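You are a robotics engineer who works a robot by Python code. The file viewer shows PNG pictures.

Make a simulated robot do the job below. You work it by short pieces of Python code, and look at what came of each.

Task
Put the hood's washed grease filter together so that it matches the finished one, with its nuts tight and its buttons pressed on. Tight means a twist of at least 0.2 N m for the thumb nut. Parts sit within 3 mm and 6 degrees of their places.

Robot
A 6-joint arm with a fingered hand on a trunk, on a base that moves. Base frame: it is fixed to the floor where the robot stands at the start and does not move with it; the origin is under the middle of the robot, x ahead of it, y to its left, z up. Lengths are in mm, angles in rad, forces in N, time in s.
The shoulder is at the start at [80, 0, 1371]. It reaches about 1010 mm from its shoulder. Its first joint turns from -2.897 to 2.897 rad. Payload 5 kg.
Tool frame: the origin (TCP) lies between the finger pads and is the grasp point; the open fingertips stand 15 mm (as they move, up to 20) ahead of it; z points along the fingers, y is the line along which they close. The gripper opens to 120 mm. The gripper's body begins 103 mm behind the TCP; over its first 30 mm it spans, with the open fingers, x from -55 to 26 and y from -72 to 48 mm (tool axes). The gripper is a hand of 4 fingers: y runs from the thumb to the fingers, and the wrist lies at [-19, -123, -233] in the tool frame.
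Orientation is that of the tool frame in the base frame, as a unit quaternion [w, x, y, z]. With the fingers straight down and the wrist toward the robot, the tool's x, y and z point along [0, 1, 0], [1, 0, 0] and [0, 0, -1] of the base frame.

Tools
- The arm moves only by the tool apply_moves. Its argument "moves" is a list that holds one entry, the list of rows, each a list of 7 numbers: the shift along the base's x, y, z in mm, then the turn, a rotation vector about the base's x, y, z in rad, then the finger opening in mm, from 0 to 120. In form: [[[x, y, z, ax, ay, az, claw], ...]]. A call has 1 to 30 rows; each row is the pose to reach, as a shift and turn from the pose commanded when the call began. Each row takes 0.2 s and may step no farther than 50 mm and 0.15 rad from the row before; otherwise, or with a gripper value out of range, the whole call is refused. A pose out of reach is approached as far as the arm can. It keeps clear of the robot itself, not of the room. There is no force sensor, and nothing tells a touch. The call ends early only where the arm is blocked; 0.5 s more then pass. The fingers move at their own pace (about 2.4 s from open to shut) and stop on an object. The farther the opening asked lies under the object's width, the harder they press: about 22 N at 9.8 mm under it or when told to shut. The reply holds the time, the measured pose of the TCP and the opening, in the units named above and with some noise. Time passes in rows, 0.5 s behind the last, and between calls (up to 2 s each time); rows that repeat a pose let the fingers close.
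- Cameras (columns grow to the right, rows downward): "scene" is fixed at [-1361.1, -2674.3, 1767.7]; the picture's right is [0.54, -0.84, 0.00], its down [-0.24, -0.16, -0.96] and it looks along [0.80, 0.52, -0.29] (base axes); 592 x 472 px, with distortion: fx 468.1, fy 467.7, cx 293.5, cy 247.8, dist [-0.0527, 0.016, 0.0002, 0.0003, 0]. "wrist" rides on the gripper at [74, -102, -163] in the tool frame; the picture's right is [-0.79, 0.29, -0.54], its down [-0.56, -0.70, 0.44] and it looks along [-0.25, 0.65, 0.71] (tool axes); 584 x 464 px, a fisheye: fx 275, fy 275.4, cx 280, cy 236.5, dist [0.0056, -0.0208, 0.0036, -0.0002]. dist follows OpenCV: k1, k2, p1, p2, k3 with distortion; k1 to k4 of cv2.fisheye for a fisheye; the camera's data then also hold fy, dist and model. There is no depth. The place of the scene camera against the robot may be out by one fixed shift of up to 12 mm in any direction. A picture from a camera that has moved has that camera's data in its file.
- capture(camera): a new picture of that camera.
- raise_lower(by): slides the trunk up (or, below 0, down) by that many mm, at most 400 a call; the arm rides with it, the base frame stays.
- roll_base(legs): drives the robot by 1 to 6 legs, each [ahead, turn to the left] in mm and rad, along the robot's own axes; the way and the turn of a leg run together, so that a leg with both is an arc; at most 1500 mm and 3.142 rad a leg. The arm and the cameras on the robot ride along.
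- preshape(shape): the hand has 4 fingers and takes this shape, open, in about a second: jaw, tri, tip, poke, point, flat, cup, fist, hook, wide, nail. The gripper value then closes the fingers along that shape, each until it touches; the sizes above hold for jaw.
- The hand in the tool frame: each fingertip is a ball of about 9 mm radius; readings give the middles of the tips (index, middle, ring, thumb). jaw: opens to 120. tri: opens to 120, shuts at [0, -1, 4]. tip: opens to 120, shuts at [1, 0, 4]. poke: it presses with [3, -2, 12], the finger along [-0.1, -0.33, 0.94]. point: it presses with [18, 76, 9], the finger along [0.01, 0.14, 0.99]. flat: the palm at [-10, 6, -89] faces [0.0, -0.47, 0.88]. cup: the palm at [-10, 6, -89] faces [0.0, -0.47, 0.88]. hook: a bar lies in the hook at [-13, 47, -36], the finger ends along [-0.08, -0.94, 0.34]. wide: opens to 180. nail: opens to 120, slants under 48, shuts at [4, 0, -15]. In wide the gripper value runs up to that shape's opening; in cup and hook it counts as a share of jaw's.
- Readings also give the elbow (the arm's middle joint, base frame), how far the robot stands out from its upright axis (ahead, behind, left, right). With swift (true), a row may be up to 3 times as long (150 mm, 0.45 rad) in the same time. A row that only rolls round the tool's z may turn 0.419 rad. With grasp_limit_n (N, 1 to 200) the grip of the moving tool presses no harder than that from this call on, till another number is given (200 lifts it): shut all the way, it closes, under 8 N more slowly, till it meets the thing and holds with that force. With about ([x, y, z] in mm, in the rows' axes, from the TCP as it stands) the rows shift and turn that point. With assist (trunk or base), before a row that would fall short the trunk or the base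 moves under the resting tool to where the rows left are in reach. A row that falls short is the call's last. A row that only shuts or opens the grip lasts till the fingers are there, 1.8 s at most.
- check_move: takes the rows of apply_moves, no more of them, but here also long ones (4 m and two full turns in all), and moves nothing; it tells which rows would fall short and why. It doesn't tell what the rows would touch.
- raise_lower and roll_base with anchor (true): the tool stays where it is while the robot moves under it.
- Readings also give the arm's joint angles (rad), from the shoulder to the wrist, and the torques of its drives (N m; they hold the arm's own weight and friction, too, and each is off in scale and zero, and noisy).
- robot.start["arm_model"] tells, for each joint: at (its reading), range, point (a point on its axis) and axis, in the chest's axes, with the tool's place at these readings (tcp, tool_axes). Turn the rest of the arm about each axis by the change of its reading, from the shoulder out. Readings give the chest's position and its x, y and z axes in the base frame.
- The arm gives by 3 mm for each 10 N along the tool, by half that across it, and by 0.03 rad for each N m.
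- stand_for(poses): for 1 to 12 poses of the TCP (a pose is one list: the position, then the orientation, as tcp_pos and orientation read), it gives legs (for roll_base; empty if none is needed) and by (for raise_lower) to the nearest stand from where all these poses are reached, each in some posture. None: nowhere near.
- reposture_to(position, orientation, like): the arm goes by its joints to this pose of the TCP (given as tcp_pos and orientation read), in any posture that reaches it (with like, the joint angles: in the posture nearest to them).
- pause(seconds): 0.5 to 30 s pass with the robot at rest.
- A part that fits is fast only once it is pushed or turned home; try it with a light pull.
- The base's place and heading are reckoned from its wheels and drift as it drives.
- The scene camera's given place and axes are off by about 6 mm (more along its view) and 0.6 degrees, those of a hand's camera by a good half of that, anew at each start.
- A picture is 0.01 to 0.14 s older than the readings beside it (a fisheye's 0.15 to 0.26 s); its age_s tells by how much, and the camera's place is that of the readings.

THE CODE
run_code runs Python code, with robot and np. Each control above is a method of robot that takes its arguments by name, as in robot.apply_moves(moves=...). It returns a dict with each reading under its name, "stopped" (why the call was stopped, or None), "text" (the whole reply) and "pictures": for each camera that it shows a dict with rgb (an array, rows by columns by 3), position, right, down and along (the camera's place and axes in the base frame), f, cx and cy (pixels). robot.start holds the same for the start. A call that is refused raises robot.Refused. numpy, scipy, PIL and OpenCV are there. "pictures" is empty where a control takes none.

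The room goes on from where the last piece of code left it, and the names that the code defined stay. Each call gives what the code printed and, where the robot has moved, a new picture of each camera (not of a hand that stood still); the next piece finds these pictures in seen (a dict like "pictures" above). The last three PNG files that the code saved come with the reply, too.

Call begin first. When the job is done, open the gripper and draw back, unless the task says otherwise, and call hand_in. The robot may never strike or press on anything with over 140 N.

Request:
begin()

```text
The code runs in /workdir/runs/start0.
time: 0.0
tcp_pos: [522.4, 488.9, 1134.5]
orientation: [-0.001, 0.707, 0.707, 0.0]
finger_gap: 120.0
shape: jaw
fingertips: [[7.5, 67.9, 3.9], [-14.4, 68.9, 5.4], [-36.1, 68.7, -0.1], [0.9, -68.9, 1.8]]
joint angles: [-0.974, 0.831, 0.0, 1.644, -0.579, -2.004, 0.597]
joint torques: [0.57, 25.84, 0.68, 6.11, -0.71, 0.71, 0.39]
elbow: [264.0, 268.2, 1126.8]
trunk travel left (down, up): [-650.0, 190.0]
robot x, y, heading: [3.8, 1.3, -0.001]
stands out: [614.0, 296.0, 580.0, 338.0]
chest position: [0.4, -0.0, 1371.8]
chest axes: [[1.0, 0.0, -0.0001], [0.0, 1.0, -0.0002], [0.0001, 0.0002, 1.0]]
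at 0 s; pictures: scene, wrist
```

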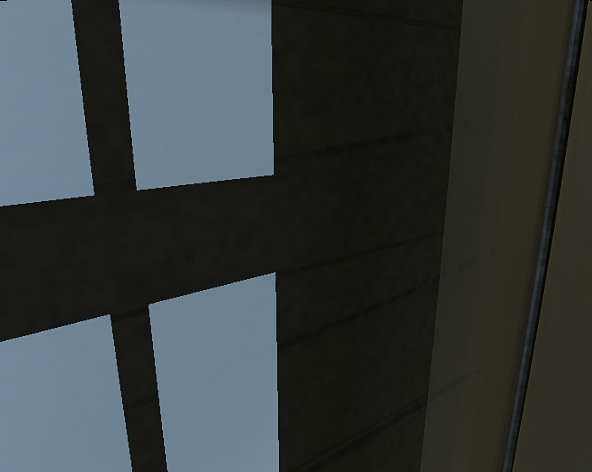

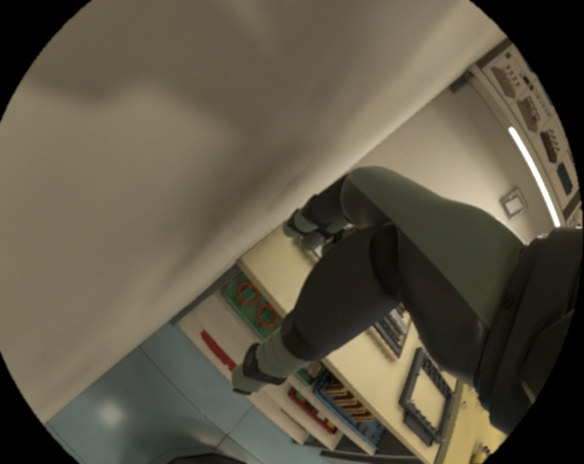

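```python
import numpy as np, cv2
from PIL import Image
s=robot.start
for k,v in s.items():
    if k!='pictures': print(k, v)
for c,p in s['pictures'].items():
    print(c,{k:v for k,v in p.items() if k!='rgb'})
im=Image.fromarray(s['pictures']['wrist']['rgb']).resize((584*2,464*2),Image.LANCZOS); im.save('w0.png')
import os; print(os.getcwd(), os.listdir('.'))
print([x for x in dir(robot) if not x.startswith('_')])
```

```text
stopped None
text time: 0.0
tcp_pos: [522.4, 488.9, 1134.5]
orientation: [-0.001, 0.707, 0.707, 0.0]
finger_gap: 120.0
shape: jaw
fingertips: [[7.5, 67.9, 3.9], [-14.4, 68.9, 5.4], [-36.1, 68.7, -0.1], [0.9, -68.9, 1.8]]
joint angles: [-0.974, 0.831, 0.0, 1.644, -0.579, -2.004, 0.597]
joint torques: [0.57, 25.84, 0.68, 6.11, -0.71, 0.71, 0.39]
elbow: [264.0, 268.2, 1126.8]
trunk travel left (down, up): [-650.0, 190.0]
robot x, y, heading: [3.8, 1.3, -0.001]
stands out: [614.0, 296.0, 580.0, 338.0]
chest position: [0.4, -0.0, 1371.8]
chest axes: [[1.0, 0.0, -0.0001], [0.0, 1.0, -0.0002], [0.0001, 0.0002, 1.0]]
time 0.0
tcp_pos [522.4, 488.9, 1134.5]
orientation [-0.001, 0.707, 0.707, 0.0]
finger_gap 120.0
shape jaw
fingertips [[7.5, 67.9, 3.9], [-14.4, 68.9, 5.4], [-36.1, 68.7, -0.1], [0.9, -68.9, 1.8]]
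joint angles [-0.974, 0.831, 0.0, 1.644, -0.579, -2.004, 0.597]
joint torques [0.57, 25.84, 0.68, 6.11, -0.71, 0.71, 0.39]
elbow [264.0, 268.2, 1126.8]
trunk travel left (down, up) [-650.0, 190.0]
robot x, y, heading [3.8, 1.3, -0.001]
stands out [614.0, 296.0, 580.0, 338.0]
chest position [0.4, -0.0, 1371.8]
chest axes [[1.0, 0.0, -0.0001], [0.0, 1.0, -0.0002], [0.0001, 0.0002, 1.0]]
arm_model {'at': [-0.97372, 0.8313, 0.0, 1.64427, -0.57997, -2.00294, 0.59778], 'range': [[-2.86234, 2.86234], [-1.15192, 2.16421], [0.0, 0.0], [0.03491, 2.56563], [-2.86234, 2.86234], [-2.00713, 2.00713], [-3.00197, 3.00197]], 'point': [[79.9, -0.3, 105.1], [79.9, -0.2, 0.1], [130.6, 74.4, -82.2], [263.7, 270.1, -245.6], [318.6, 350.8, -184.0], [398.9, 468.9, -2.2], [441.0, 468.9, -58.1]], 'axis': [[0.0001, 0.0002, -1.0], [0.827, -0.5622, 0.0], [0.0, 0.0, 0.0], [0.827, -0.5622, 0.0], [0.3473, 0.5108, 0.7864], [0.4495, -0.8267, 0.3385], [0.6019, 0.0002, -0.7986]], 'slides': [False, False, False, False, False, False, False], 'tcp': [521.8, 488.4, -235.2], 'tool_axes': [[-0.0001, 1.0, 0.0002], [1.0, 0.0001, 0.0], [0.0, 0.0002, -1.0]]}
scene {'position': array([-1361.1, -2674.3,  1767.7]), 'right': array([ 0.5447, -0.8387,  0.    ]), 'down': array([-0.2432, -0.1579, -0.957 ]), 'along': array([ 0.8026,  0.5213, -0.29  ]), 'f': 468.1, 'cx': 293.5, 'cy': 247.8, 'fy': 467.7, 'dist': array([-0.0527,  0.016 ,  0.0002,  0.0003,  0.    ]), 'model': 'radial', 'age_s': 0.027}
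wrist {'position': array([ 419.4,  562.9, 1299. ]), 'right': array([ 0.2878, -0.7898,  0.5416]), 'down': array([-0.7005, -0.5592, -0.4434]), 'along': array([ 0.6531, -0.2518, -0.7142]), 'f': 275.0, 'cx': 280.0, 'cy': 236.5, 'fy': 275.4, 'dist': array([ 0.0056, -0.0208,  0.0036, -0.0002]), 'model': 'fisheye', 'age_s': 0.23}
/workdir/runs/start0 ['now.json', '.link', '.new', '.mark', '.shown', 'printed.txt', 'w0.png', 'pics']
['Refused', 'start']
at 0 s; pictures: w0.png
```

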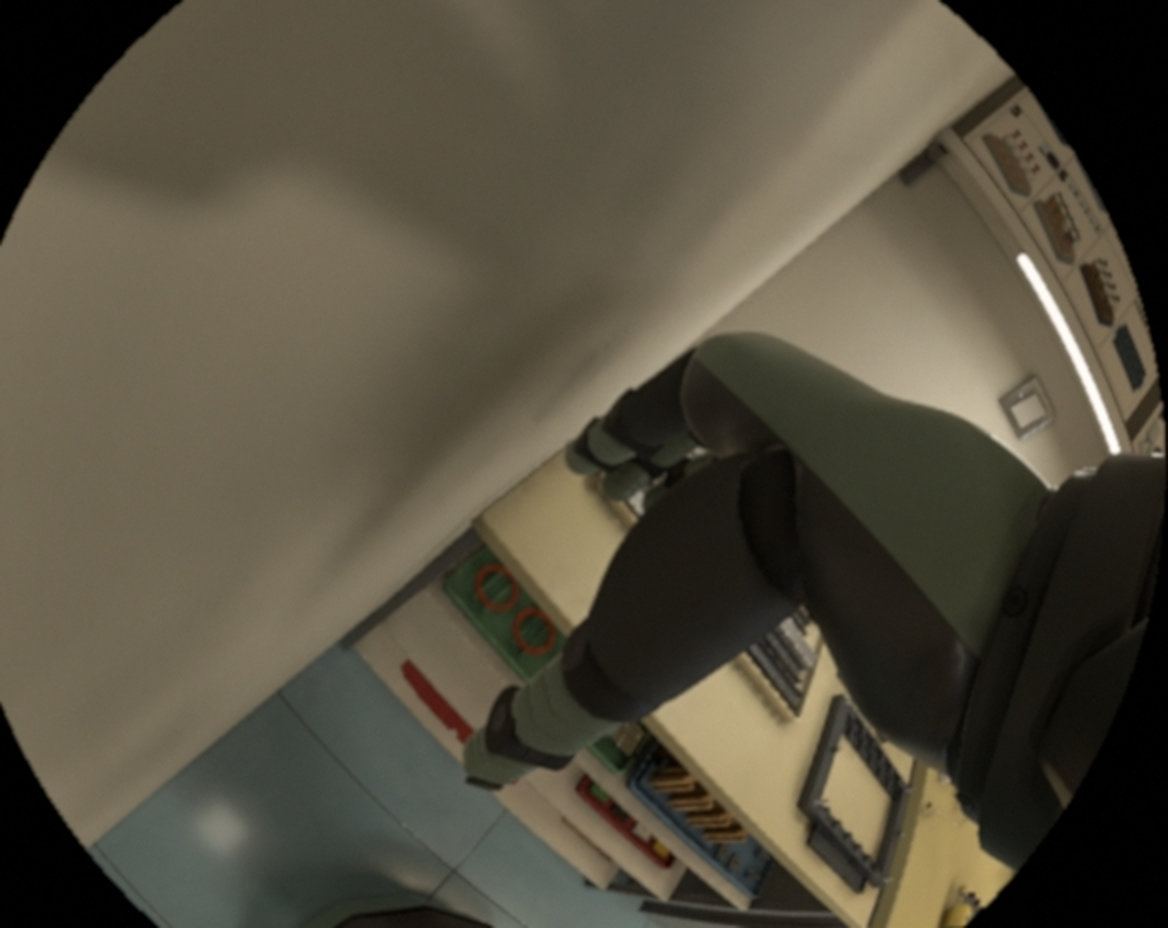

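```python
open('/workdir/h.py','w').write('''
import numpy as np, cv2
from PIL import Image, ImageDraw
from scipy.spatial.transform import Rotation as Rot
def camR(p): return np.array([p['right'],p['down'],p['along']],float)  # rows
def orthoR(p):
    U,S,Vt=np.linalg.svd(camR(p)); return U@Vt
def proj(p,P):
    P=np.asarray(P,float); c=(P-np.asarray(p['position']))@orthoR(p).T
    r=np.hypot(c[...,0],c[...,1]); th=np.arctan2(r,c[...,2]); k=p['dist']
    td=th*(1+k[0]*th**2+k[1]*th**4+k[2]*th**6+k[3]*th**8)
    s=td/np.maximum(r,1e-9)
    return np.stack([p['f']*c[...,0]*s+p['cx'],p['fy']*c[...,1]*s+p['cy']],-1)
def ray(p,uv):
    uv=np.asarray(uv,float); x=(uv[...,0]-p['cx'])/p['f']; y=(uv[...,1]-p['cy'])/p['fy']
    td=np.hypot(x,y); th=td.copy(); k=p['dist']
    for i in range(20):
        f=th*(1+k[0]*th**2+k[1]*th**4+k[2]*th**6+k[3]*th**8)-td
        d=1+3*k[0]*th**2+5*k[1]*th**4+7*k[2]*th**6+9*k[3]*th**8
        th=th-f/d
    s=np.sin(th)/np.maximum(td,1e-9)
    c=np.stack([x*s,y*s,np.cos(th)],-1)
    return c@orthoR(p)
def hit(p,uv,z):
    d=ray(p,uv); o=np.asarray(p['position'],float)
    t=(z-o[2])/d[...,2]
    return o+d*t[...,None]
def tri(obs):
    A=np.zeros((3,3));b=np.zeros(3)
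    for p,uv in obs:
        d=ray(p,uv);M=np.eye(3)-np.outer(d,d);A+=M;b+=M@np.asarray(p['position'],float)
    X=np.linalg.solve(A,b)
    return X,[np.round(proj(p,X)-np.asarray(uv),1) for p,uv in obs]
def remap(p,P):
    uv=proj(p,P).astype(np.float32)
    return cv2.remap(p['rgb'],uv[...,0],uv[...,1],cv2.INTER_CUBIC)
def view(p,look,fov=90,W=1000,H=800,up=(0,0,1)):
    a=np.asarray(look,float);a/=np.linalg.norm(a)
    r=np.cross(a,up);r/=np.linalg.norm(r);d=np.cross(a,r)
    f=W/2/np.tan(np.radians(fov/2))
    u,v=np.meshgrid(np.arange(W)-W/2,np.arange(H)-H/2)
    D=a+u[...,None]*r/f+v[...,None]*d/f
    return remap(p,np.asarray(p['position'])+D*100)
def top(p,z,x0,x1,y0,y1,s=2,grid=50,gain=1.0):
    # picture: up = +x, left = +y
    xs=x1-np.arange(int((x1-x0)*s))/s; ys=y1-np.arange(int((y1-y0)*s))/s
    Y,X=np.meshgrid(ys,xs); P=np.stack([X,Y,np.full_like(X,z)],-1)
    a=remap(p,P)
    if gain!=1: a=np.clip(255*(a/255.)**(1/gain),0,255).astype(np.uint8)
    im=Image.fromarray(a); dr=ImageDraw.Draw(im)
    if grid:
        for x in np.arange(np.ceil(x0/grid)*grid,x1+1e-6,grid):
            v=(x1-x)*s; dr.line([0,v,8,v],fill=(255,0,0)); dr.text((10,v-5),str(int(x)),fill=(255,0,0))
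            for y in np.arange(np.ceil(y0/grid)*grid,y1+1e-6,grid):
                u=(y1-y)*s; dr.line([u-2,v,u+2,v],fill=(255,0,0)); dr.line([u,v-2,u,v+2],fill=(255,0,0))
        for y in np.arange(np.ceil(y0/grid)*grid,y1+1e-6,grid):
            u=(y1-y)*s; dr.line([u,0,u,8],fill=(255,0,0)); dr.text((u-8,10),str(int(y)),fill=(255,0,0))
    return im
def crop(p,u0,v0,u1,v1,s=4,gain=1.0,grid=10):
    a=p['rgb'][v0:v1,u0:u1]
    if gain!=1: a=np.clip(255*(a/255.)**(1/gain),0,255).astype(np.uint8)
    im=Image.fromarray(a).resize(((u1-u0)*s,(v1-v0)*s),Image.BICUBIC); dr=ImageDraw.Draw(im)
    if grid:
        for u in range(-(-u0//grid)*grid,u1,grid):
            x=(u-u0+.5)*s; dr.line([x,0,x,6],fill=(255,0,0))
            if u%(2*grid)==0: dr.text((x-8,8),str(u),fill=(255,0,0))
        for v in range(-(-v0//grid)*grid,v1,grid):
            y=(v-v0+.5)*s; dr.line([0,y,6,y],fill=(255,0,0))
            if v%(2*grid)==0: dr.text((8,y-5),str(v),fill=(255,0,0))
    return im
def q2R(q): return Rot.from_quat([q[1],q[2],q[3],q[0]]).as_matrix()
def R2q(R):
    q=Rot.from_matrix(R).as_quat(); return [float(q[3]),float(q[0]),float(q[1]),float(q[2])]
''')
exec(open('/workdir/h.py').read())
p0=robot.start['pictures']['wrist']
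Image.fromarray(view(p0,[0.7,-0.4,-0.5],fov=110)).save('v0.png')
print(os.listdir('pics'))
```

```text
['001_scene.png', '000_scene.png', '000_wrist.json', '000_scene.json', '001_wrist.json', '001_wrist.png', '000_wrist.png', '001_scene.json']
at 0 s; pictures: v0.png
```

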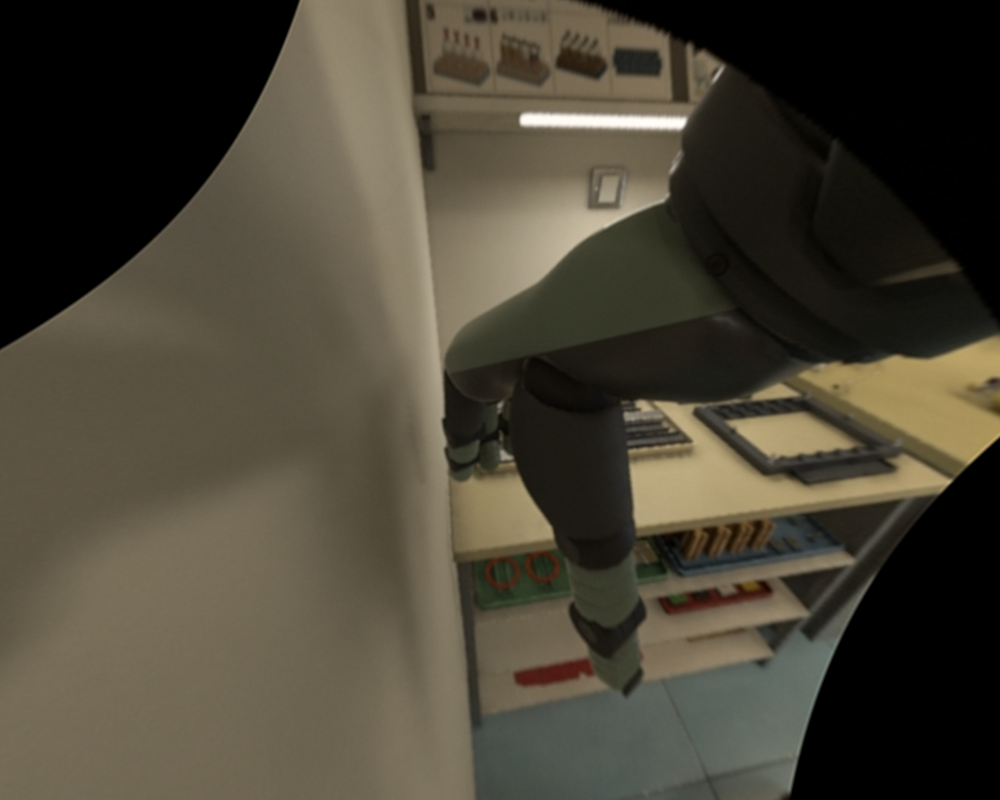

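```python
open('/workdir/h2.py','w').write('''
S={}
def upd(r):
    for k,v in r.items():
        if k not in('pictures','text'): S[k]=v
    if r.get('stopped'): print('STOPPED',r['stopped'])
    return r
def st():
    print('t',S['time'],'tcp',S['tcp_pos'],'q',S['orientation'],'gap',S['finger_gap'],'J',S['joint angles'],'base',S['robot x, y, heading'],'chest',S['chest position'])
CMD={}
def sync():
    CMD['p']=np.array(S['tcp_pos'],float); CMD['R']=q2R(S['orientation'])
def rows_to(p,R,g,step=40,astep=0.12,p0=None,R0=None,n=None):
    p0=CMD['p'] if p0 is None else p0; R0=CMD['R'] if R0 is None else R0
    d=np.asarray(p,float)-p0; rv=Rot.from_matrix(R@R0.T).as_rotvec()
    if n is None: n=int(max(1,np.ceil(np.linalg.norm(d)/step),np.ceil(np.linalg.norm(rv)/astep)))
    return [[*map(float,d*i/n),*map(float,rv*i/n),float(g)] for i in range(1,n+1)]
def go(p=None,R=None,g=None,step=40,astep=0.12,hold=0,**kw):
    p=CMD['p'].copy() if p is None else np.asarray(p,float); R=CMD['R'] if R is None else R
    g=CMD['g'] if g is None else g
    r=None
    while True:
        rows=rows_to(p,R,g,step,astep)
        last=len(rows)+hold<=30
        if last: rows+= [rows[-1]]*hold
        else: rows=rows[:min(30,len(rows)-1)] if len(rows)>1 else rows
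        r=upd(robot.apply_moves(moves=[rows],**kw))
        CMD['g']=g
        if r['stopped']:
            print(r['text'][:600]); sync(); return r
        CMD['p']=CMD['p']+np.array(rows[-1][:3]); CMD['R']=Rot.from_rotvec(rows[-1][3:6]).as_matrix()@CMD['R']
        if last: return r
def chk(p,R,g=60):
    d=np.asarray(p,float)-CMD['p']; rv=Rot.from_matrix(R@CMD['R'].T).as_rotvec()
    r=robot.check_move(moves=[[[*map(float,d),*map(float,rv),g]]]); return r['text']
PICS=[]
def cap():
    r=robot.capture(camera='wrist'); p=r['pictures']['wrist']
    for k,v in r.items():
        if k not in('pictures','text'): S[k]=v
    p=dict(p); p['S']=dict(S); PICS.append(p); return p
RD=np.array([[0,1,0],[1,0,0],[0,0,-1]],float).T
def Rz(a): return Rot.from_euler('z',a,degrees=True).as_matrix()
def Ry(a): return Rot.from_euler('y',a,degrees=True).as_matrix()
def Rx(a): return Rot.from_euler('x',a,degrees=True).as_matrix()
''')
exec(open('/workdir/h2.py').read())
upd(robot.start); sync(); CMD['g']=120; CMD['R']=RD.copy()
print(chk([480,150,1200],RD))
r=go([480,150,1200]); st()
print(r['pictures'].keys())
p=cap(); print(len(PICS), p['age_s'], p['position'])
Image.fromarray(view(p,[0.7,0.0,-0.6],fov=110)).save('v0.png')
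```

```text
would fall short: row 1 (row 1: joint 5 at its end (1 is at the shoulder); short by 341.0 mm and 0.0 rad; no clear posture reaches the last pose from here; it does with the base -100.0 mm ahead and 0.0 to the left and the trunk moved by 150.0; with assist the robot looks for a place from which the rows are in reach)
fingertips at the last pose, as now bent (base frame): [[547.0, 158.0, 1197.0], [548.0, 136.0, 1196.0], [548.0, 114.0, 1201.0], [410.0, 150.0, 1199.0]]
t 0.6 tcp [522.6, 479.7, 1136.6] q [0.001, 0.707, 0.707, 0.005] gap 120.0 J [-0.965, 0.815, 0.0, 1.681, -0.581, -2.009, 0.583] base [3.8, 1.3, -0.001] chest [0.4, -0.4, 1371.8]
dict_keys([])
1 0.228 [ 419.4  553.  1299.4]
at 1 s; pictures: scene, wrist, v0.png
```

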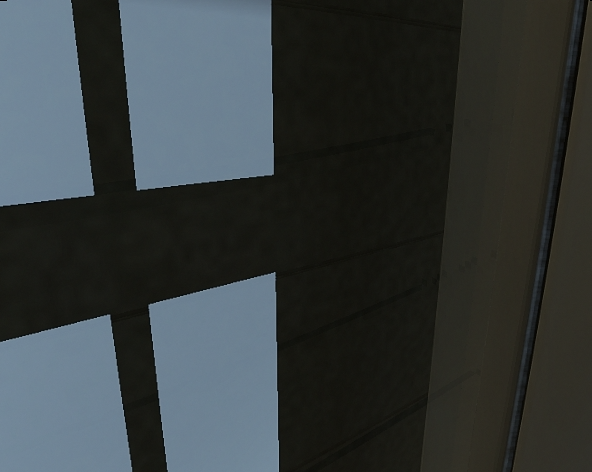

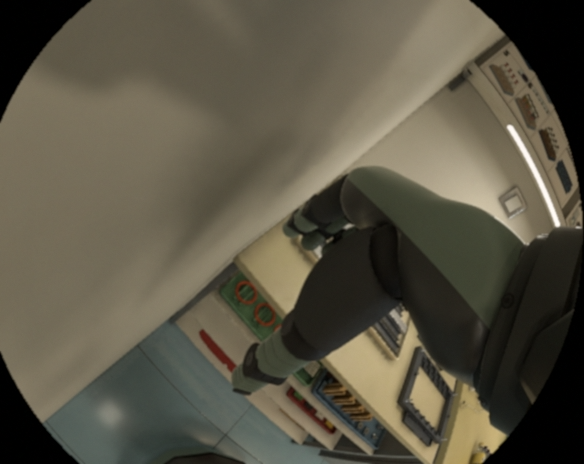

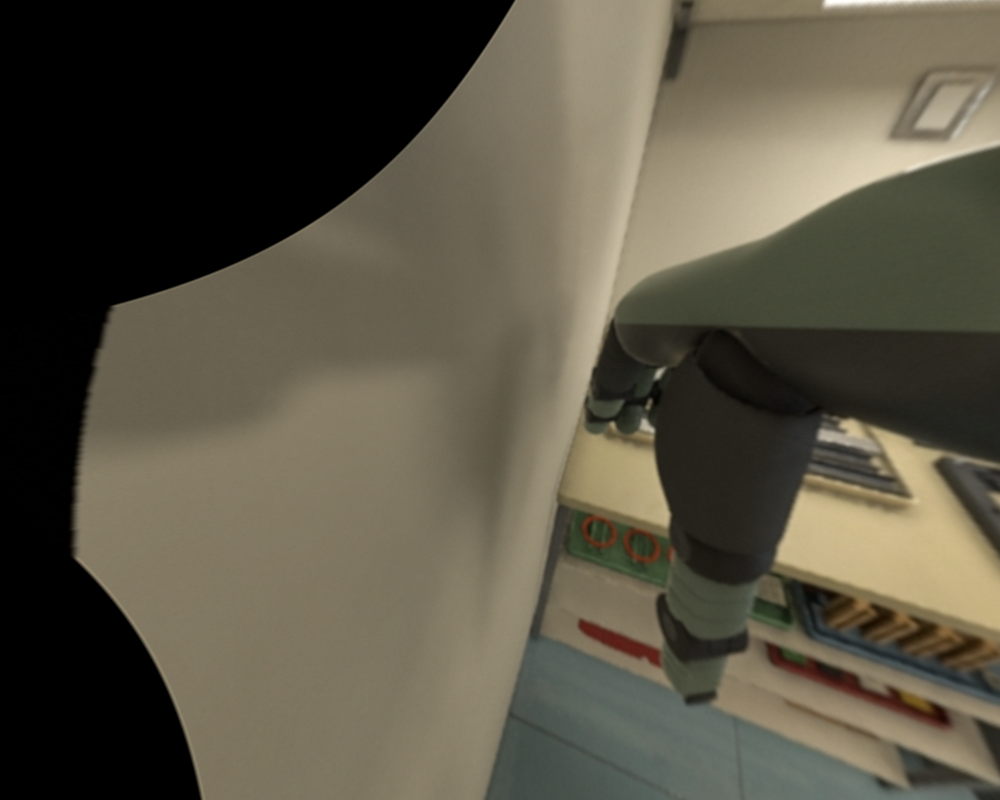

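```python
print(r['text'])
open('/workdir/h3.py','w').write('''
AM=robot.start['arm_model']
_at=np.array(AM['at']);_pt=np.array(AM['point']);_ax=np.array(AM['axis']);_rg=np.array(AM['range'])
IDX=[0,1,3,4,5,6]
def fk(q,full=False):
    R=np.eye(3);t=np.zeros(3);pts=[]
    for i in IDX:
        pts.append(R@_pt[i]+t)
        a=_ax[i]/np.linalg.norm(_ax[i]); Ri=Rot.from_rotvec(a*(q[i]-_at[i])).as_matrix()
        ti=_pt[i]-Ri@_pt[i]
        t=R@ti+t; R=R@Ri
    p=R@np.array(AM['tcp'])+t; RR=R@np.array(AM['tool_axes']).T
    return (p,RR,pts) if full else (p,RR)
from scipy.optimize import least_squares
def chestT():
    return np.array(S['chest position'],float),np.array(S['chest axes'],float).T
def ik(p,R,q0=None,chest=None):
    c,C=chestT() if chest is None else chest
    pl=C.T@(np.asarray(p,float)-c);Rl=C.T@R
    q0=np.array(S['joint angles'] if q0 is None else q0,float)
    def f(x):
        q=np.zeros(7);q[IDX]=x;a,b=fk(q)
        return np.r_[(a-pl)/300,Rot.from_matrix(b@Rl.T).as_rotvec()]
    lo=_rg[IDX,0];hi=_rg[IDX,1]
    s=least_squares(f,np.clip(q0[IDX],lo+1e-3,hi-1e-3),bounds=(lo,hi))
    q=np.zeros(7);q[IDX]=s.x
    return q,float(np.linalg.norm(s.fun)*300),float(np.min(np.minimum(s.x-lo,hi-s.x)))
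''')
exec(open('/workdir/h3.py').read())
np.set_printoptions(precision=3,suppress=True,linewidth=150)
print(fk(S['joint angles'],True))
for dz in (0,190):
  for P in ([480,150,1200],[522,200,1134],[600,200,1134],[700,0,1134],[600,0,950],[700,0,950],[500,0,950]):
    print(dz,P,ik(P,RD,chest=(np.array([0,0,1371+dz]),np.eye(3))))
```

```text
time: 0.6
tcp_pos: [522.6, 479.7, 1136.6]
orientation: [0.001, 0.707, 0.707, 0.005]
finger_gap: 120.0
shape: jaw
fingertips: [[7.5, 67.9, 3.9], [-14.4, 68.9, 5.4], [-36.1, 68.7, -0.1], [0.9, -68.9, 1.8]]
joint angles: [-0.965, 0.815, 0.0, 1.681, -0.581, -2.009, 0.583]
joint torques: [0.37, 24.59, 0.39, 5.44, -0.7, 0.84, 0.49]
elbow: [262.5, 267.2, 1121.9]
out of reach, approached as far as the arm can: row 1 (row 1: joint 5 at its end (1 is at the shoulder); short by 30.0 mm and 0.0 rad)
joints allow a turn about the tool's z of: [0.0, -1.92]
trunk travel left (down, up): [-650.0, 190.0]
robot x, y, heading: [3.8, 1.3, -0.001]
stands out: [614.0, 296.0, 569.0, 338.0]
chest position: [0.4, -0.4, 1371.8]
chest axes: [[1.0, 0.0, 0.0], [0.0, 1.0, 0.0002], [0.0, -0.0002, 1.0]]
(array([ 522.354,  479.302, -234.663]), array([[-0.   ,  1.   ,  0.007],
       [ 1.   ,  0.   ,  0.005],
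       [ 0.005,  0.007, -1.   ]]), [array([ 79.9,  -0.3, 105.1]), array([79.901, -0.2  ,  0.1  ]), array([ 263.745,  265.159, -250.895]), array([ 318.619,  344.326, -187.314]), array([397.814, 458.644,  -2.635]), array([440.308, 458.924, -58.235])])
0 [480, 150, 1200] (array([-0.505,  0.342,  0.   ,  2.566, -0.428, -2.007,  0.133]), 113.96276041063834, 4.440892098500626e-16)
0 [522, 200, 1134] (array([-0.532,  0.396,  0.   ,  2.368, -0.384, -2.007,  0.222]), 58.98268686184119, 4.440892098500626e-16)
0 [600, 200, 1134] (array([-0.432,  0.572,  0.   ,  2.127, -0.298, -2.007,  0.204]), 30.75278745848761, 4.440892098500626e-16)
0 [700, 0, 1134] (array([ 0.039,  0.718,  0.   ,  1.911,  0.025, -1.983, -0.021]), 2.4143400367413317e-07, 0.024440297337577466)
0 [600, 0, 950] (array([ 0.048,  0.207,  0.   ,  2.109,  0.029, -1.671, -0.036]), 3.4510703918568e-10, 0.335643689391826)
0 [700, 0, 950] (array([ 0.039,  0.416,  0.   ,  1.784,  0.023, -1.554, -0.031]), 3.579375548056569e-10, 0.4529496626744973)
0 [500, 0, 950] (array([ 0.065, -0.009,  0.   ,  2.389,  0.039, -1.735, -0.045]), 1.7251416076065136e-09, 0.1769733269653857)
190 [480, 150, 1200] (array([-0.441,  0.141,  0.   ,  2.45 , -0.284, -1.978,  0.246]), 2.245366472536114e-12, 0.029283704779237807)
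190 [522, 200, 1134] (array([-0.515,  0.133,  0.   ,  2.191, -0.306, -1.736,  0.373]), 1.0206674129301439e-12, 0.2714577566761607)
190 [600, 200, 1134] (array([-0.427,  0.28 ,  0.   ,  1.981, -0.253, -1.657,  0.327]), 5.0556299810856996e-08, 0.35049808736918164)
190 [700, 0, 1134] (array([ 0.039,  0.409,  0.   ,  1.776,  0.023, -1.539, -0.032]), 4.773836747466032e-10, 0.4682768969418707)
190 [600, 0, 950] (array([ 0.048,  0.044,  0.   ,  1.719,  0.032, -1.118, -0.053]), 8.983272725226072e-07, 0.8467064136086091)
190 [700, 0, 950] (array([ 0.039,  0.295,  0.   ,  1.39 ,  0.027, -1.039, -0.044]), 3.4131270143323913e-13, 0.9678814644921407)
190 [500, 0, 950] (array([ 0.065, -0.201,  0.   ,  1.968,  0.043, -1.123, -0.07 ]), 1.4308342788949759e-11, 0.5974097085431087)
at 1 s; pictures: none, as the robot has not moved
```

```python
src=open('/workdir/h2.py').read()
src=src.replace("if r['stopped']:\n            print(r['text'][:600]); sync(); return r","if r['stopped'] or 'out of reach' in r['text'] or 'short by' in r['text']:\n            print('!!!',[l for l in r['text'].split('\\n') if 'short' in l or 'stop' in l.lower() or 'block' in l]); sync(); r['fail']=True; return r")
open('/workdir/h2.py','w').write(src)
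import re
exec(src[src.index('def go('):src.index('def chk(')])
r=upd(robot.raise_lower(by=170,anchor=True)); st(); sync()
r=go([520,200,1180],RD); st()
p=cap()
Image.fromarray(view(p,[0.7,0.0,-0.6],fov=110)).save('v0.png')
```

```text
t 3.7 tcp [521.7, 480.9, 1134.8] q [0.001, 0.707, 0.707, 0.003] gap 119.5 J [-0.967, 0.567, 0.0, 1.569, -0.527, -1.702, 0.78] base [3.8, 1.3, -0.001] chest [-0.6, -0.3, 1540.7]
t 5.8 tcp [521.2, 200.9, 1180.2] q [-0.001, 0.707, 0.707, 0.002] gap 119.5 J [-0.517, 0.25, 0.0, 2.283, -0.319, -1.929, 0.309] base [3.8, 1.3, -0.001] chest [0.1, -0.6, 1540.1]
at 6 s; pictures: scene, wrist, v0.png
```

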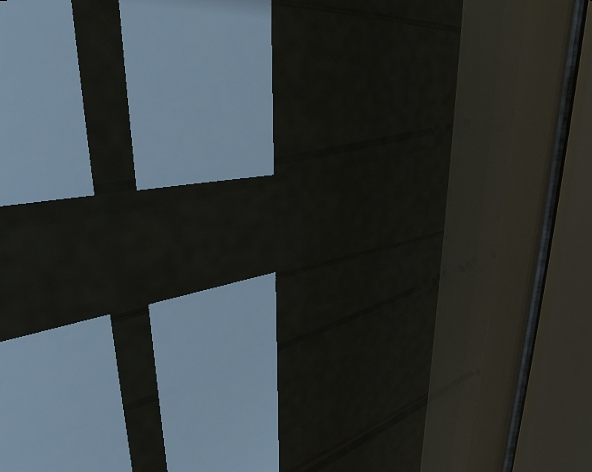

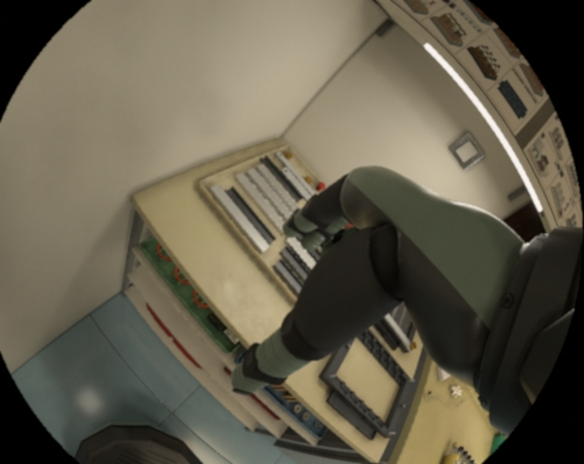

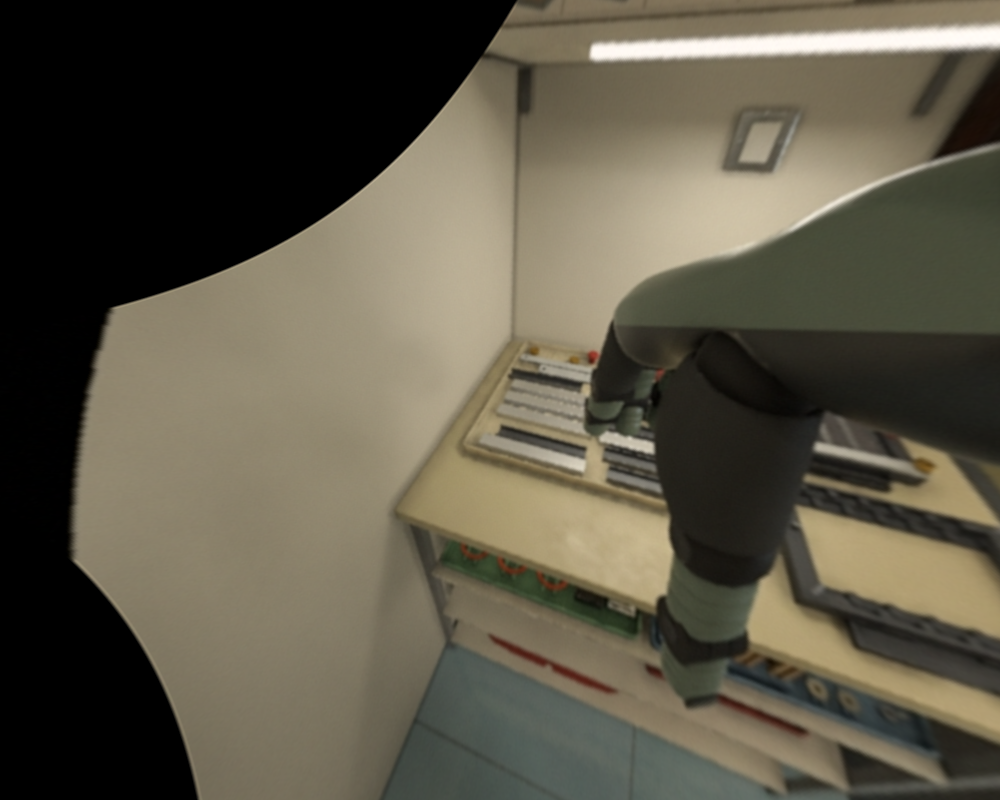

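```python
r=go([520,-50,1180],RD); st()
p=cap()
Image.fromarray(view(p,[0.7,-0.1,-0.6],fov=100)).save('v0.png')
r=go([520,-250,1180],RD); st()
p=cap()
Image.fromarray(view(p,[0.7,-0.1,-0.6],fov=100)).save('v1.png')
```

```text
t 7.7 tcp [519.1, -47.6, 1182.6] q [-0.001, 0.707, 0.707, 0.001] gap 119.5 J [0.213, 0.176, 0.0, 2.407, 0.14, -1.944, -0.119] base [3.8, 1.3, -0.001] chest [-0.2, 0.8, 1540.8]
t 9.3 tcp [522.9, -248.1, 1184.0] q [-0.001, 0.707, 0.707, 0.001] gap 119.5 J [0.702, 0.351, 0.0, 2.122, 0.429, -1.918, -0.438] base [3.8, 1.3, -0.001] chest [-0.3, 0.9, 1540.8]
at 9 s; pictures: scene, wrist, v0.png, v1.png
```

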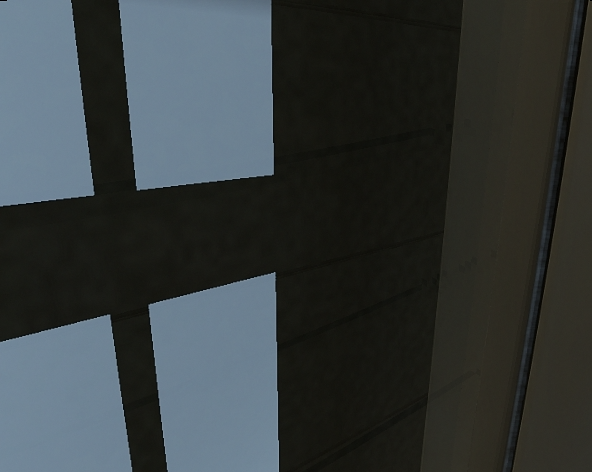

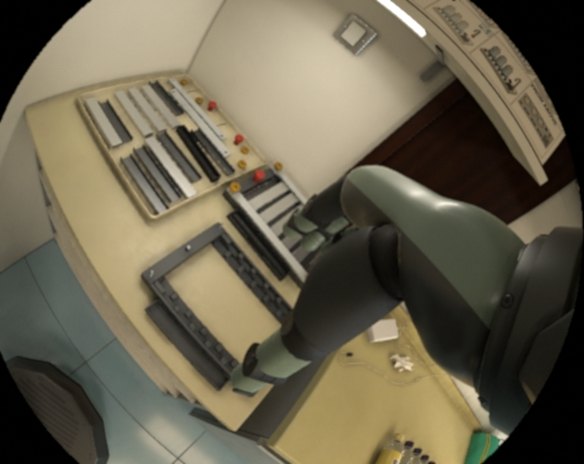

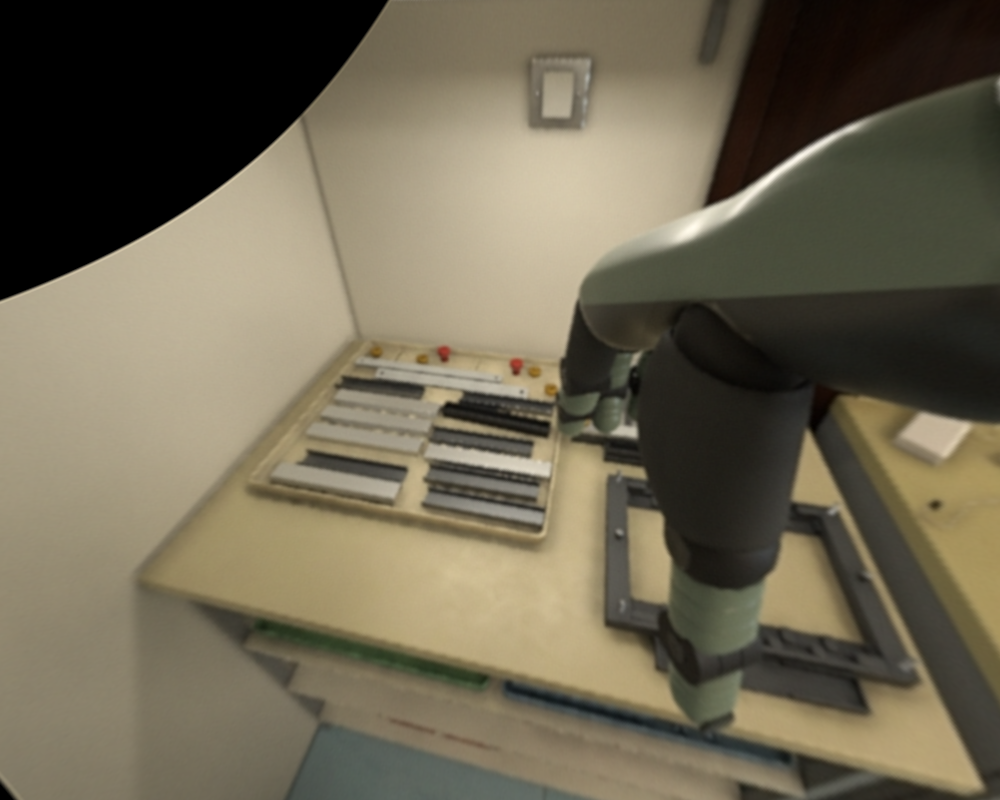

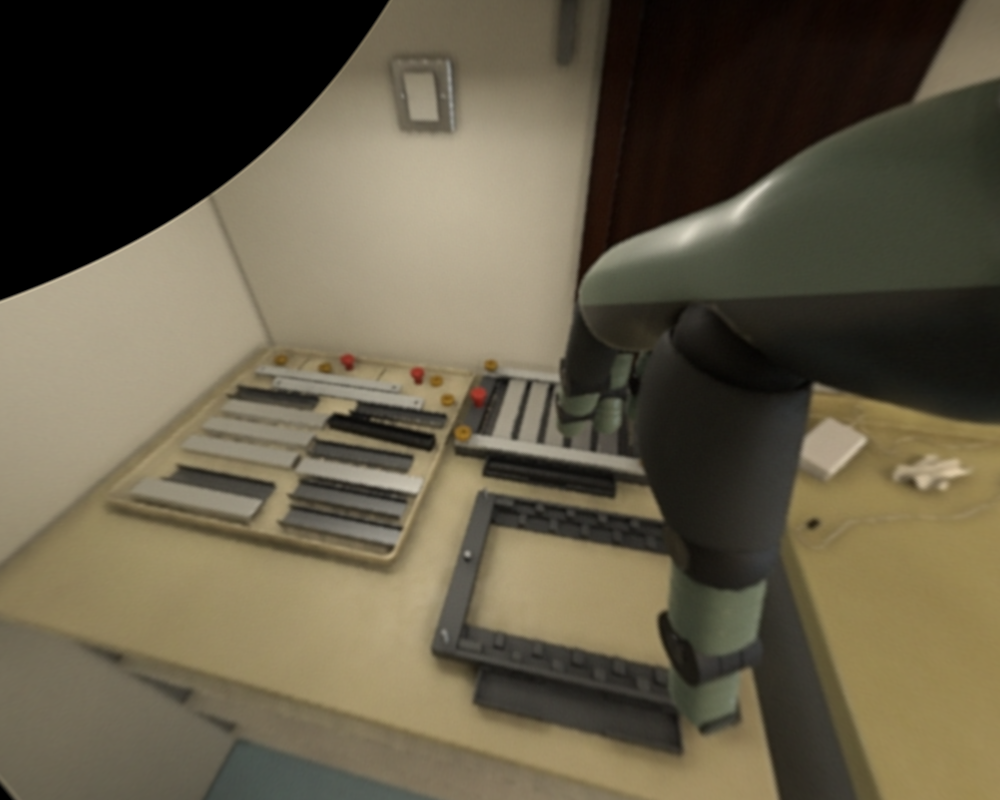

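```python
crop(PICS[2],60,40,420,440,s=3,grid=10).save('a.png')
crop(PICS[3],10,40,370,440,s=3,grid=10).save('b.png')
print(len(PICS))
```

```text
4
at 9 s; pictures: a.png, b.png
```

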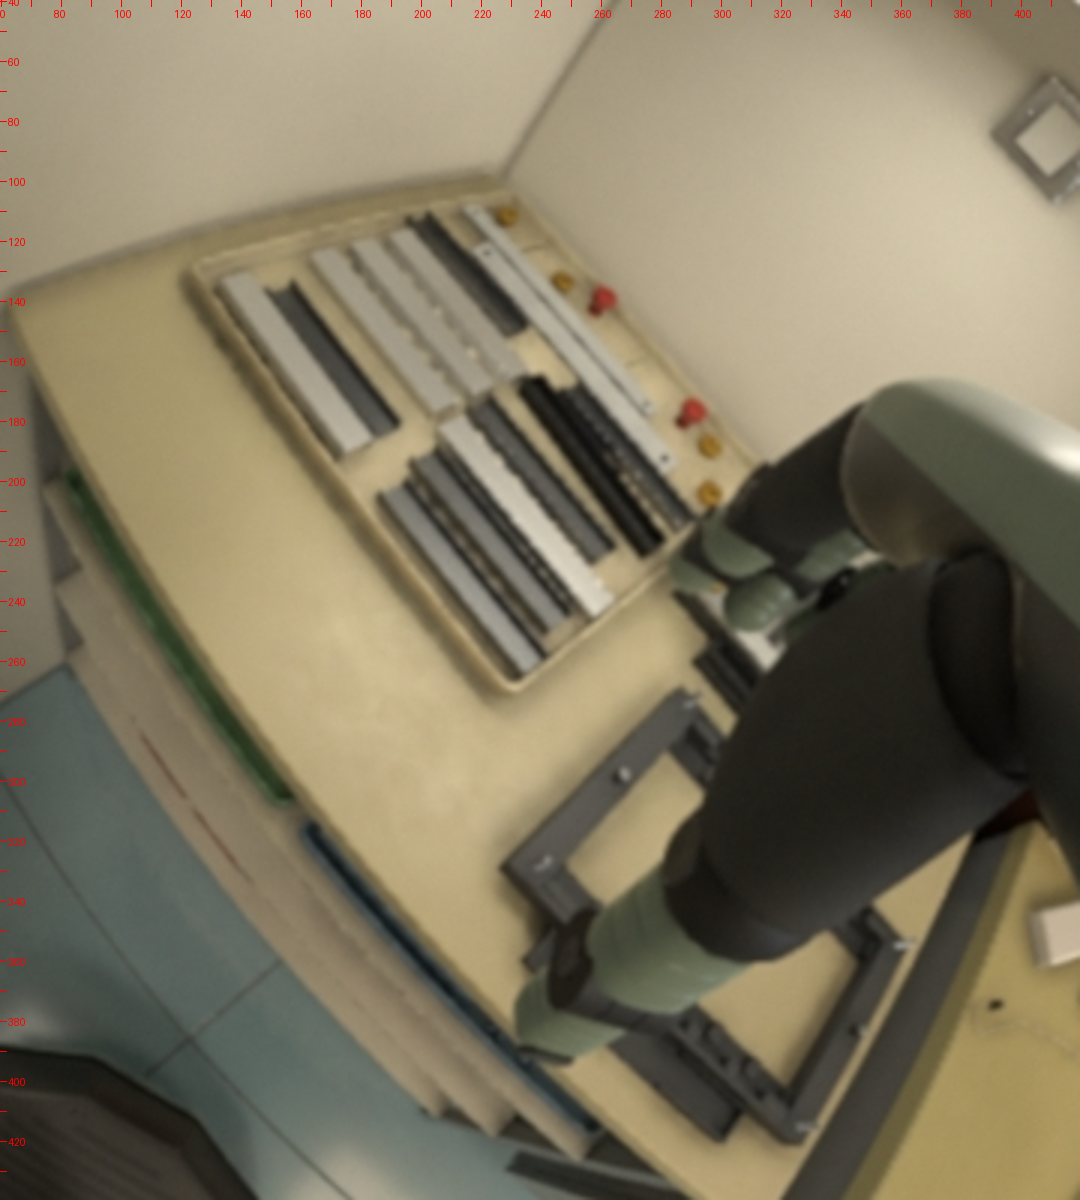

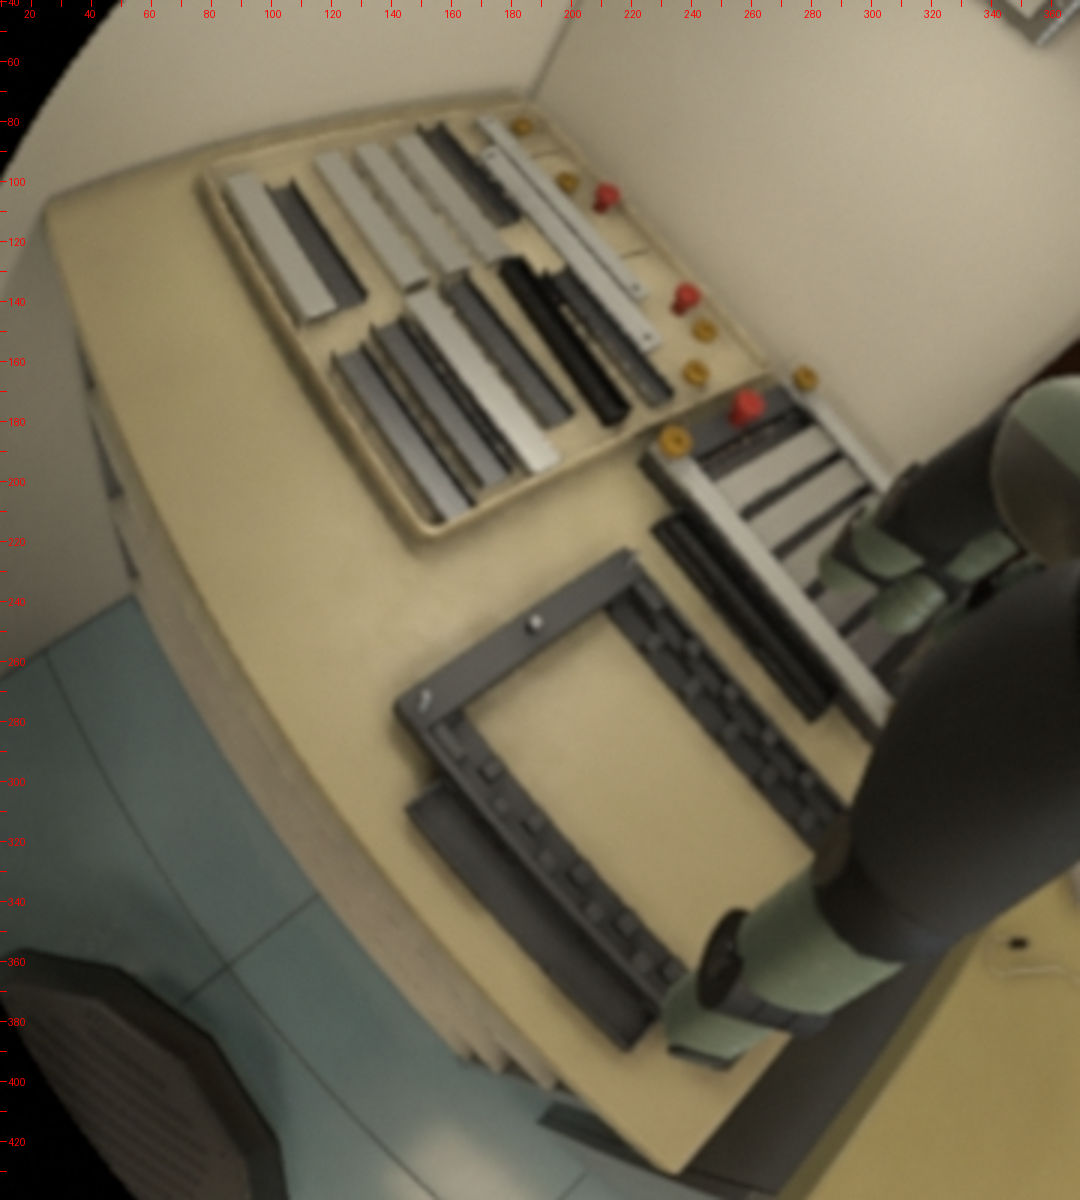

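```python
a,b=PICS[2],PICS[3]
for n,u,v in [('nut1',(228.5,111.5),(183.5,81.5)),('nut2',(247,133.5),(198.5,100)),('btn1',(260.5,139),(212,104.5)),('btn2',(290.5,176.5),(238.5,137.5)),('nut3',(296,188),(244,149.5)),('nut4',(295.5,204),(241,164)),('ball',(267,297.5),(187.5,247)),('studtop',(242,326),(152,270)),('tablecorner',(62,141),(25.5,108)),('traycorner',(230,270),(150,219)),('wallcorner',(226,99),(186,72))]:
    X,e=tri([(a,u),(b,v)]); print(n,X,e)
```

```text
nut1 [1233.496  191.119  822.442] [array([ 0.2, -0.3]), array([-0.2,  0.3])]
nut2 [1182.812   88.638  826.555] [array([ 0.2, -0.2]), array([-0.2,  0.2])]
btn1 [1194.087   41.725  833.84 ] [array([ 0.3, -0.4]), array([-0.3,  0.4])]
btn2 [1113.225 -105.162  843.658] [array([ 0.4, -0.5]), array([-0.4,  0.5])]
nut3 [1100.35  -141.27   829.523] [array([ 0.2, -0.3]), array([-0.2,  0.3])]
nut4 [1040.911 -161.438  825.324] [array([ 0.2, -0.3]), array([-0.2,  0.3])]
ball [ 703.2   -173.172  849.36 ] [array([ 0.3, -0.5]), array([-0.4,  0.6])]
studtop [ 611.37  -140.782  861.835] [array([ 0.6, -1. ]), array([-0.6,  1. ])]
tablecorner [755.132 465.055 802.033] [array([ 0.9, -1.3]), array([-0.9,  1.1])]
traycorner [713.886 -73.555 841.053] [array([-0.2,  0.4]), array([ 0.2, -0.4])]
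wallcorner [1340.578  247.076  795.807] [array([ 0.4, -0.5]), array([-0.4,  0.5])]
at 9 s; pictures: none, as the robot has not moved
```

```python
top(PICS[3],820,300,1400,-700,600,s=0.9,grid=100).save('a.png')
top(PICS[1],820,300,1400,-700,600,s=0.9,grid=100).save('b.png')
```

```text
at 9 s; pictures: a.png, b.png
```

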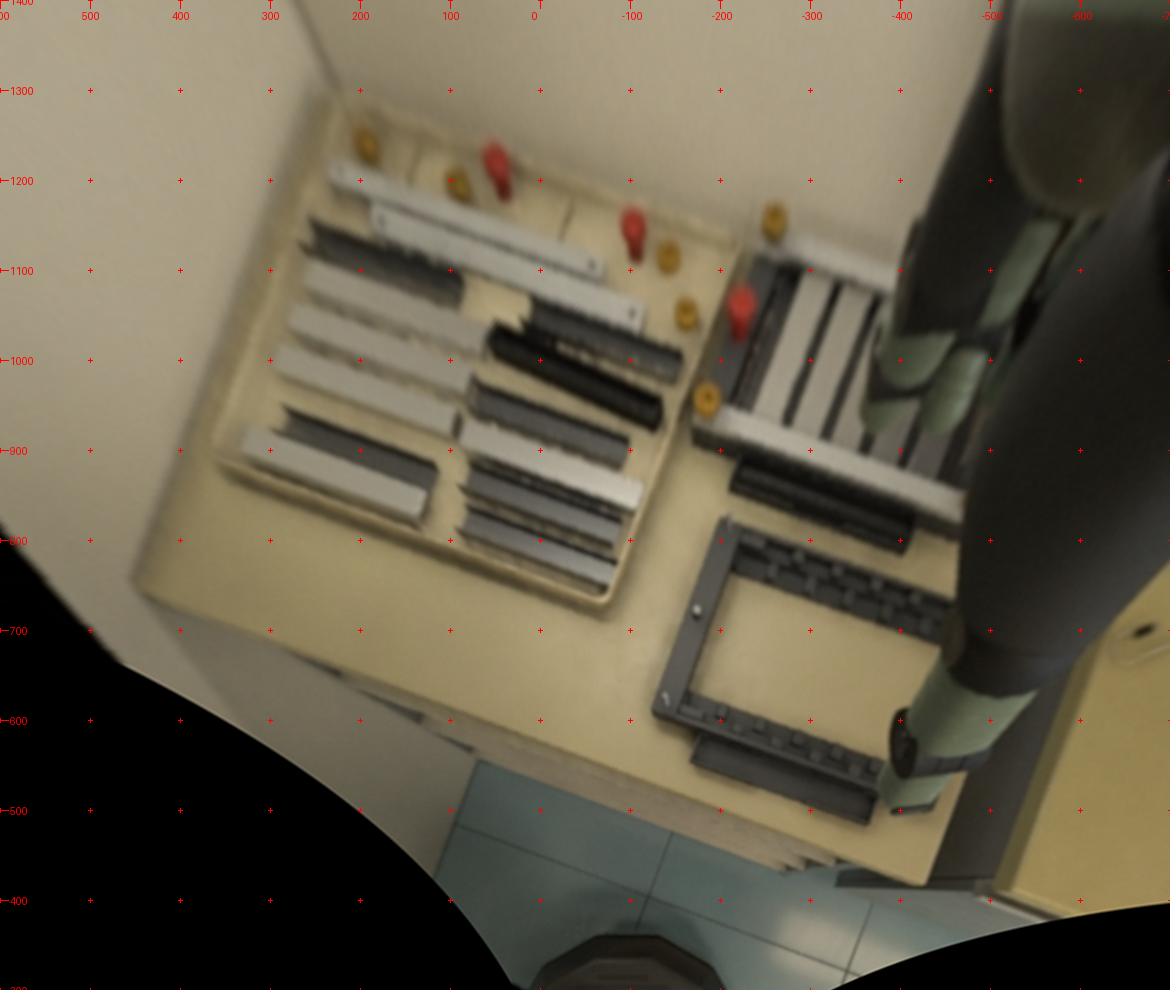

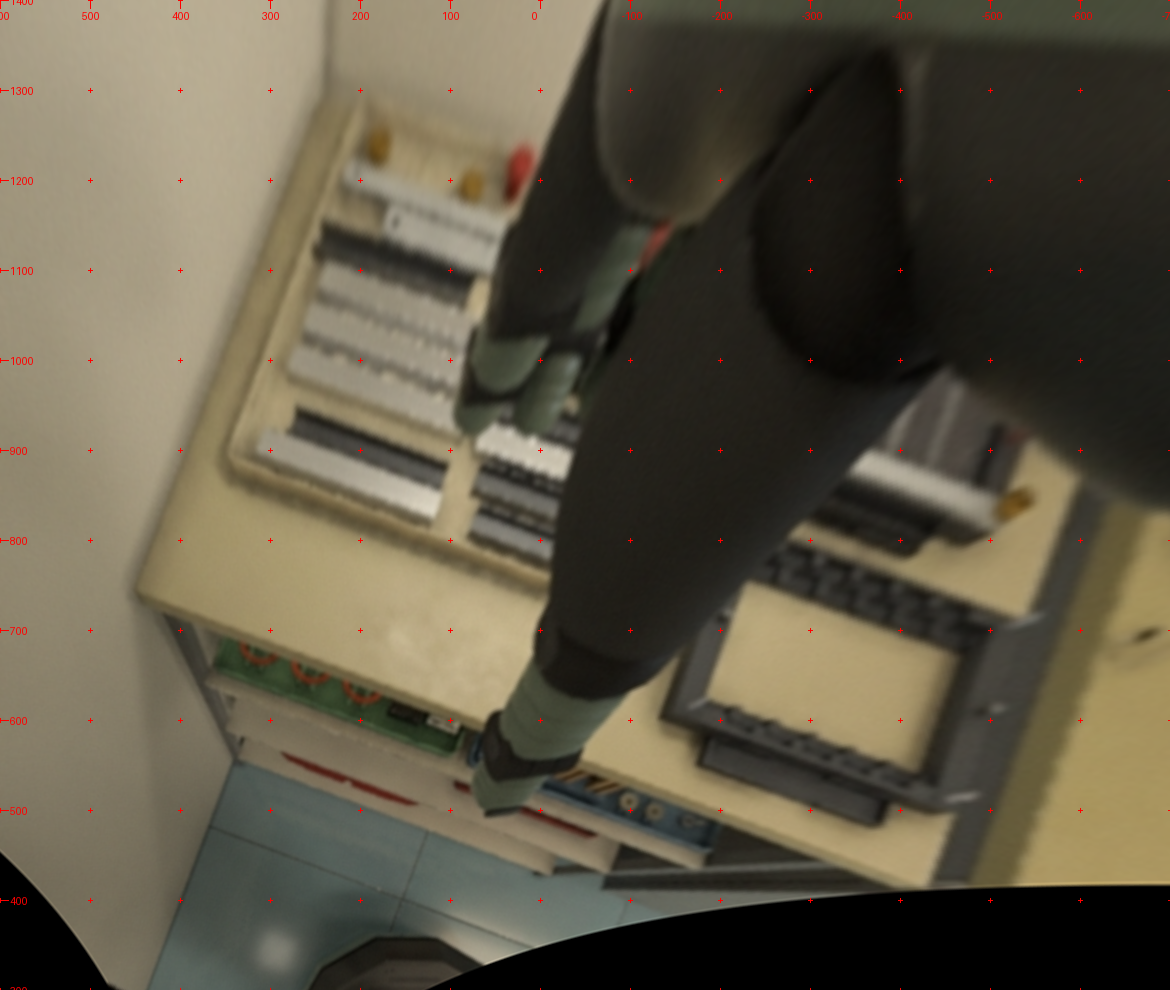

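```python
import time
crop(PICS[1],340,0,584,260,s=4,grid=10).save('a.png')
crop(PICS[2],340,0,584,260,s=4,grid=10).save('b.png')
crop(PICS[3],340,0,584,260,s=4,grid=10).save('c.png')
```

```text
at 9 s; pictures: a.png, b.png, c.png
```

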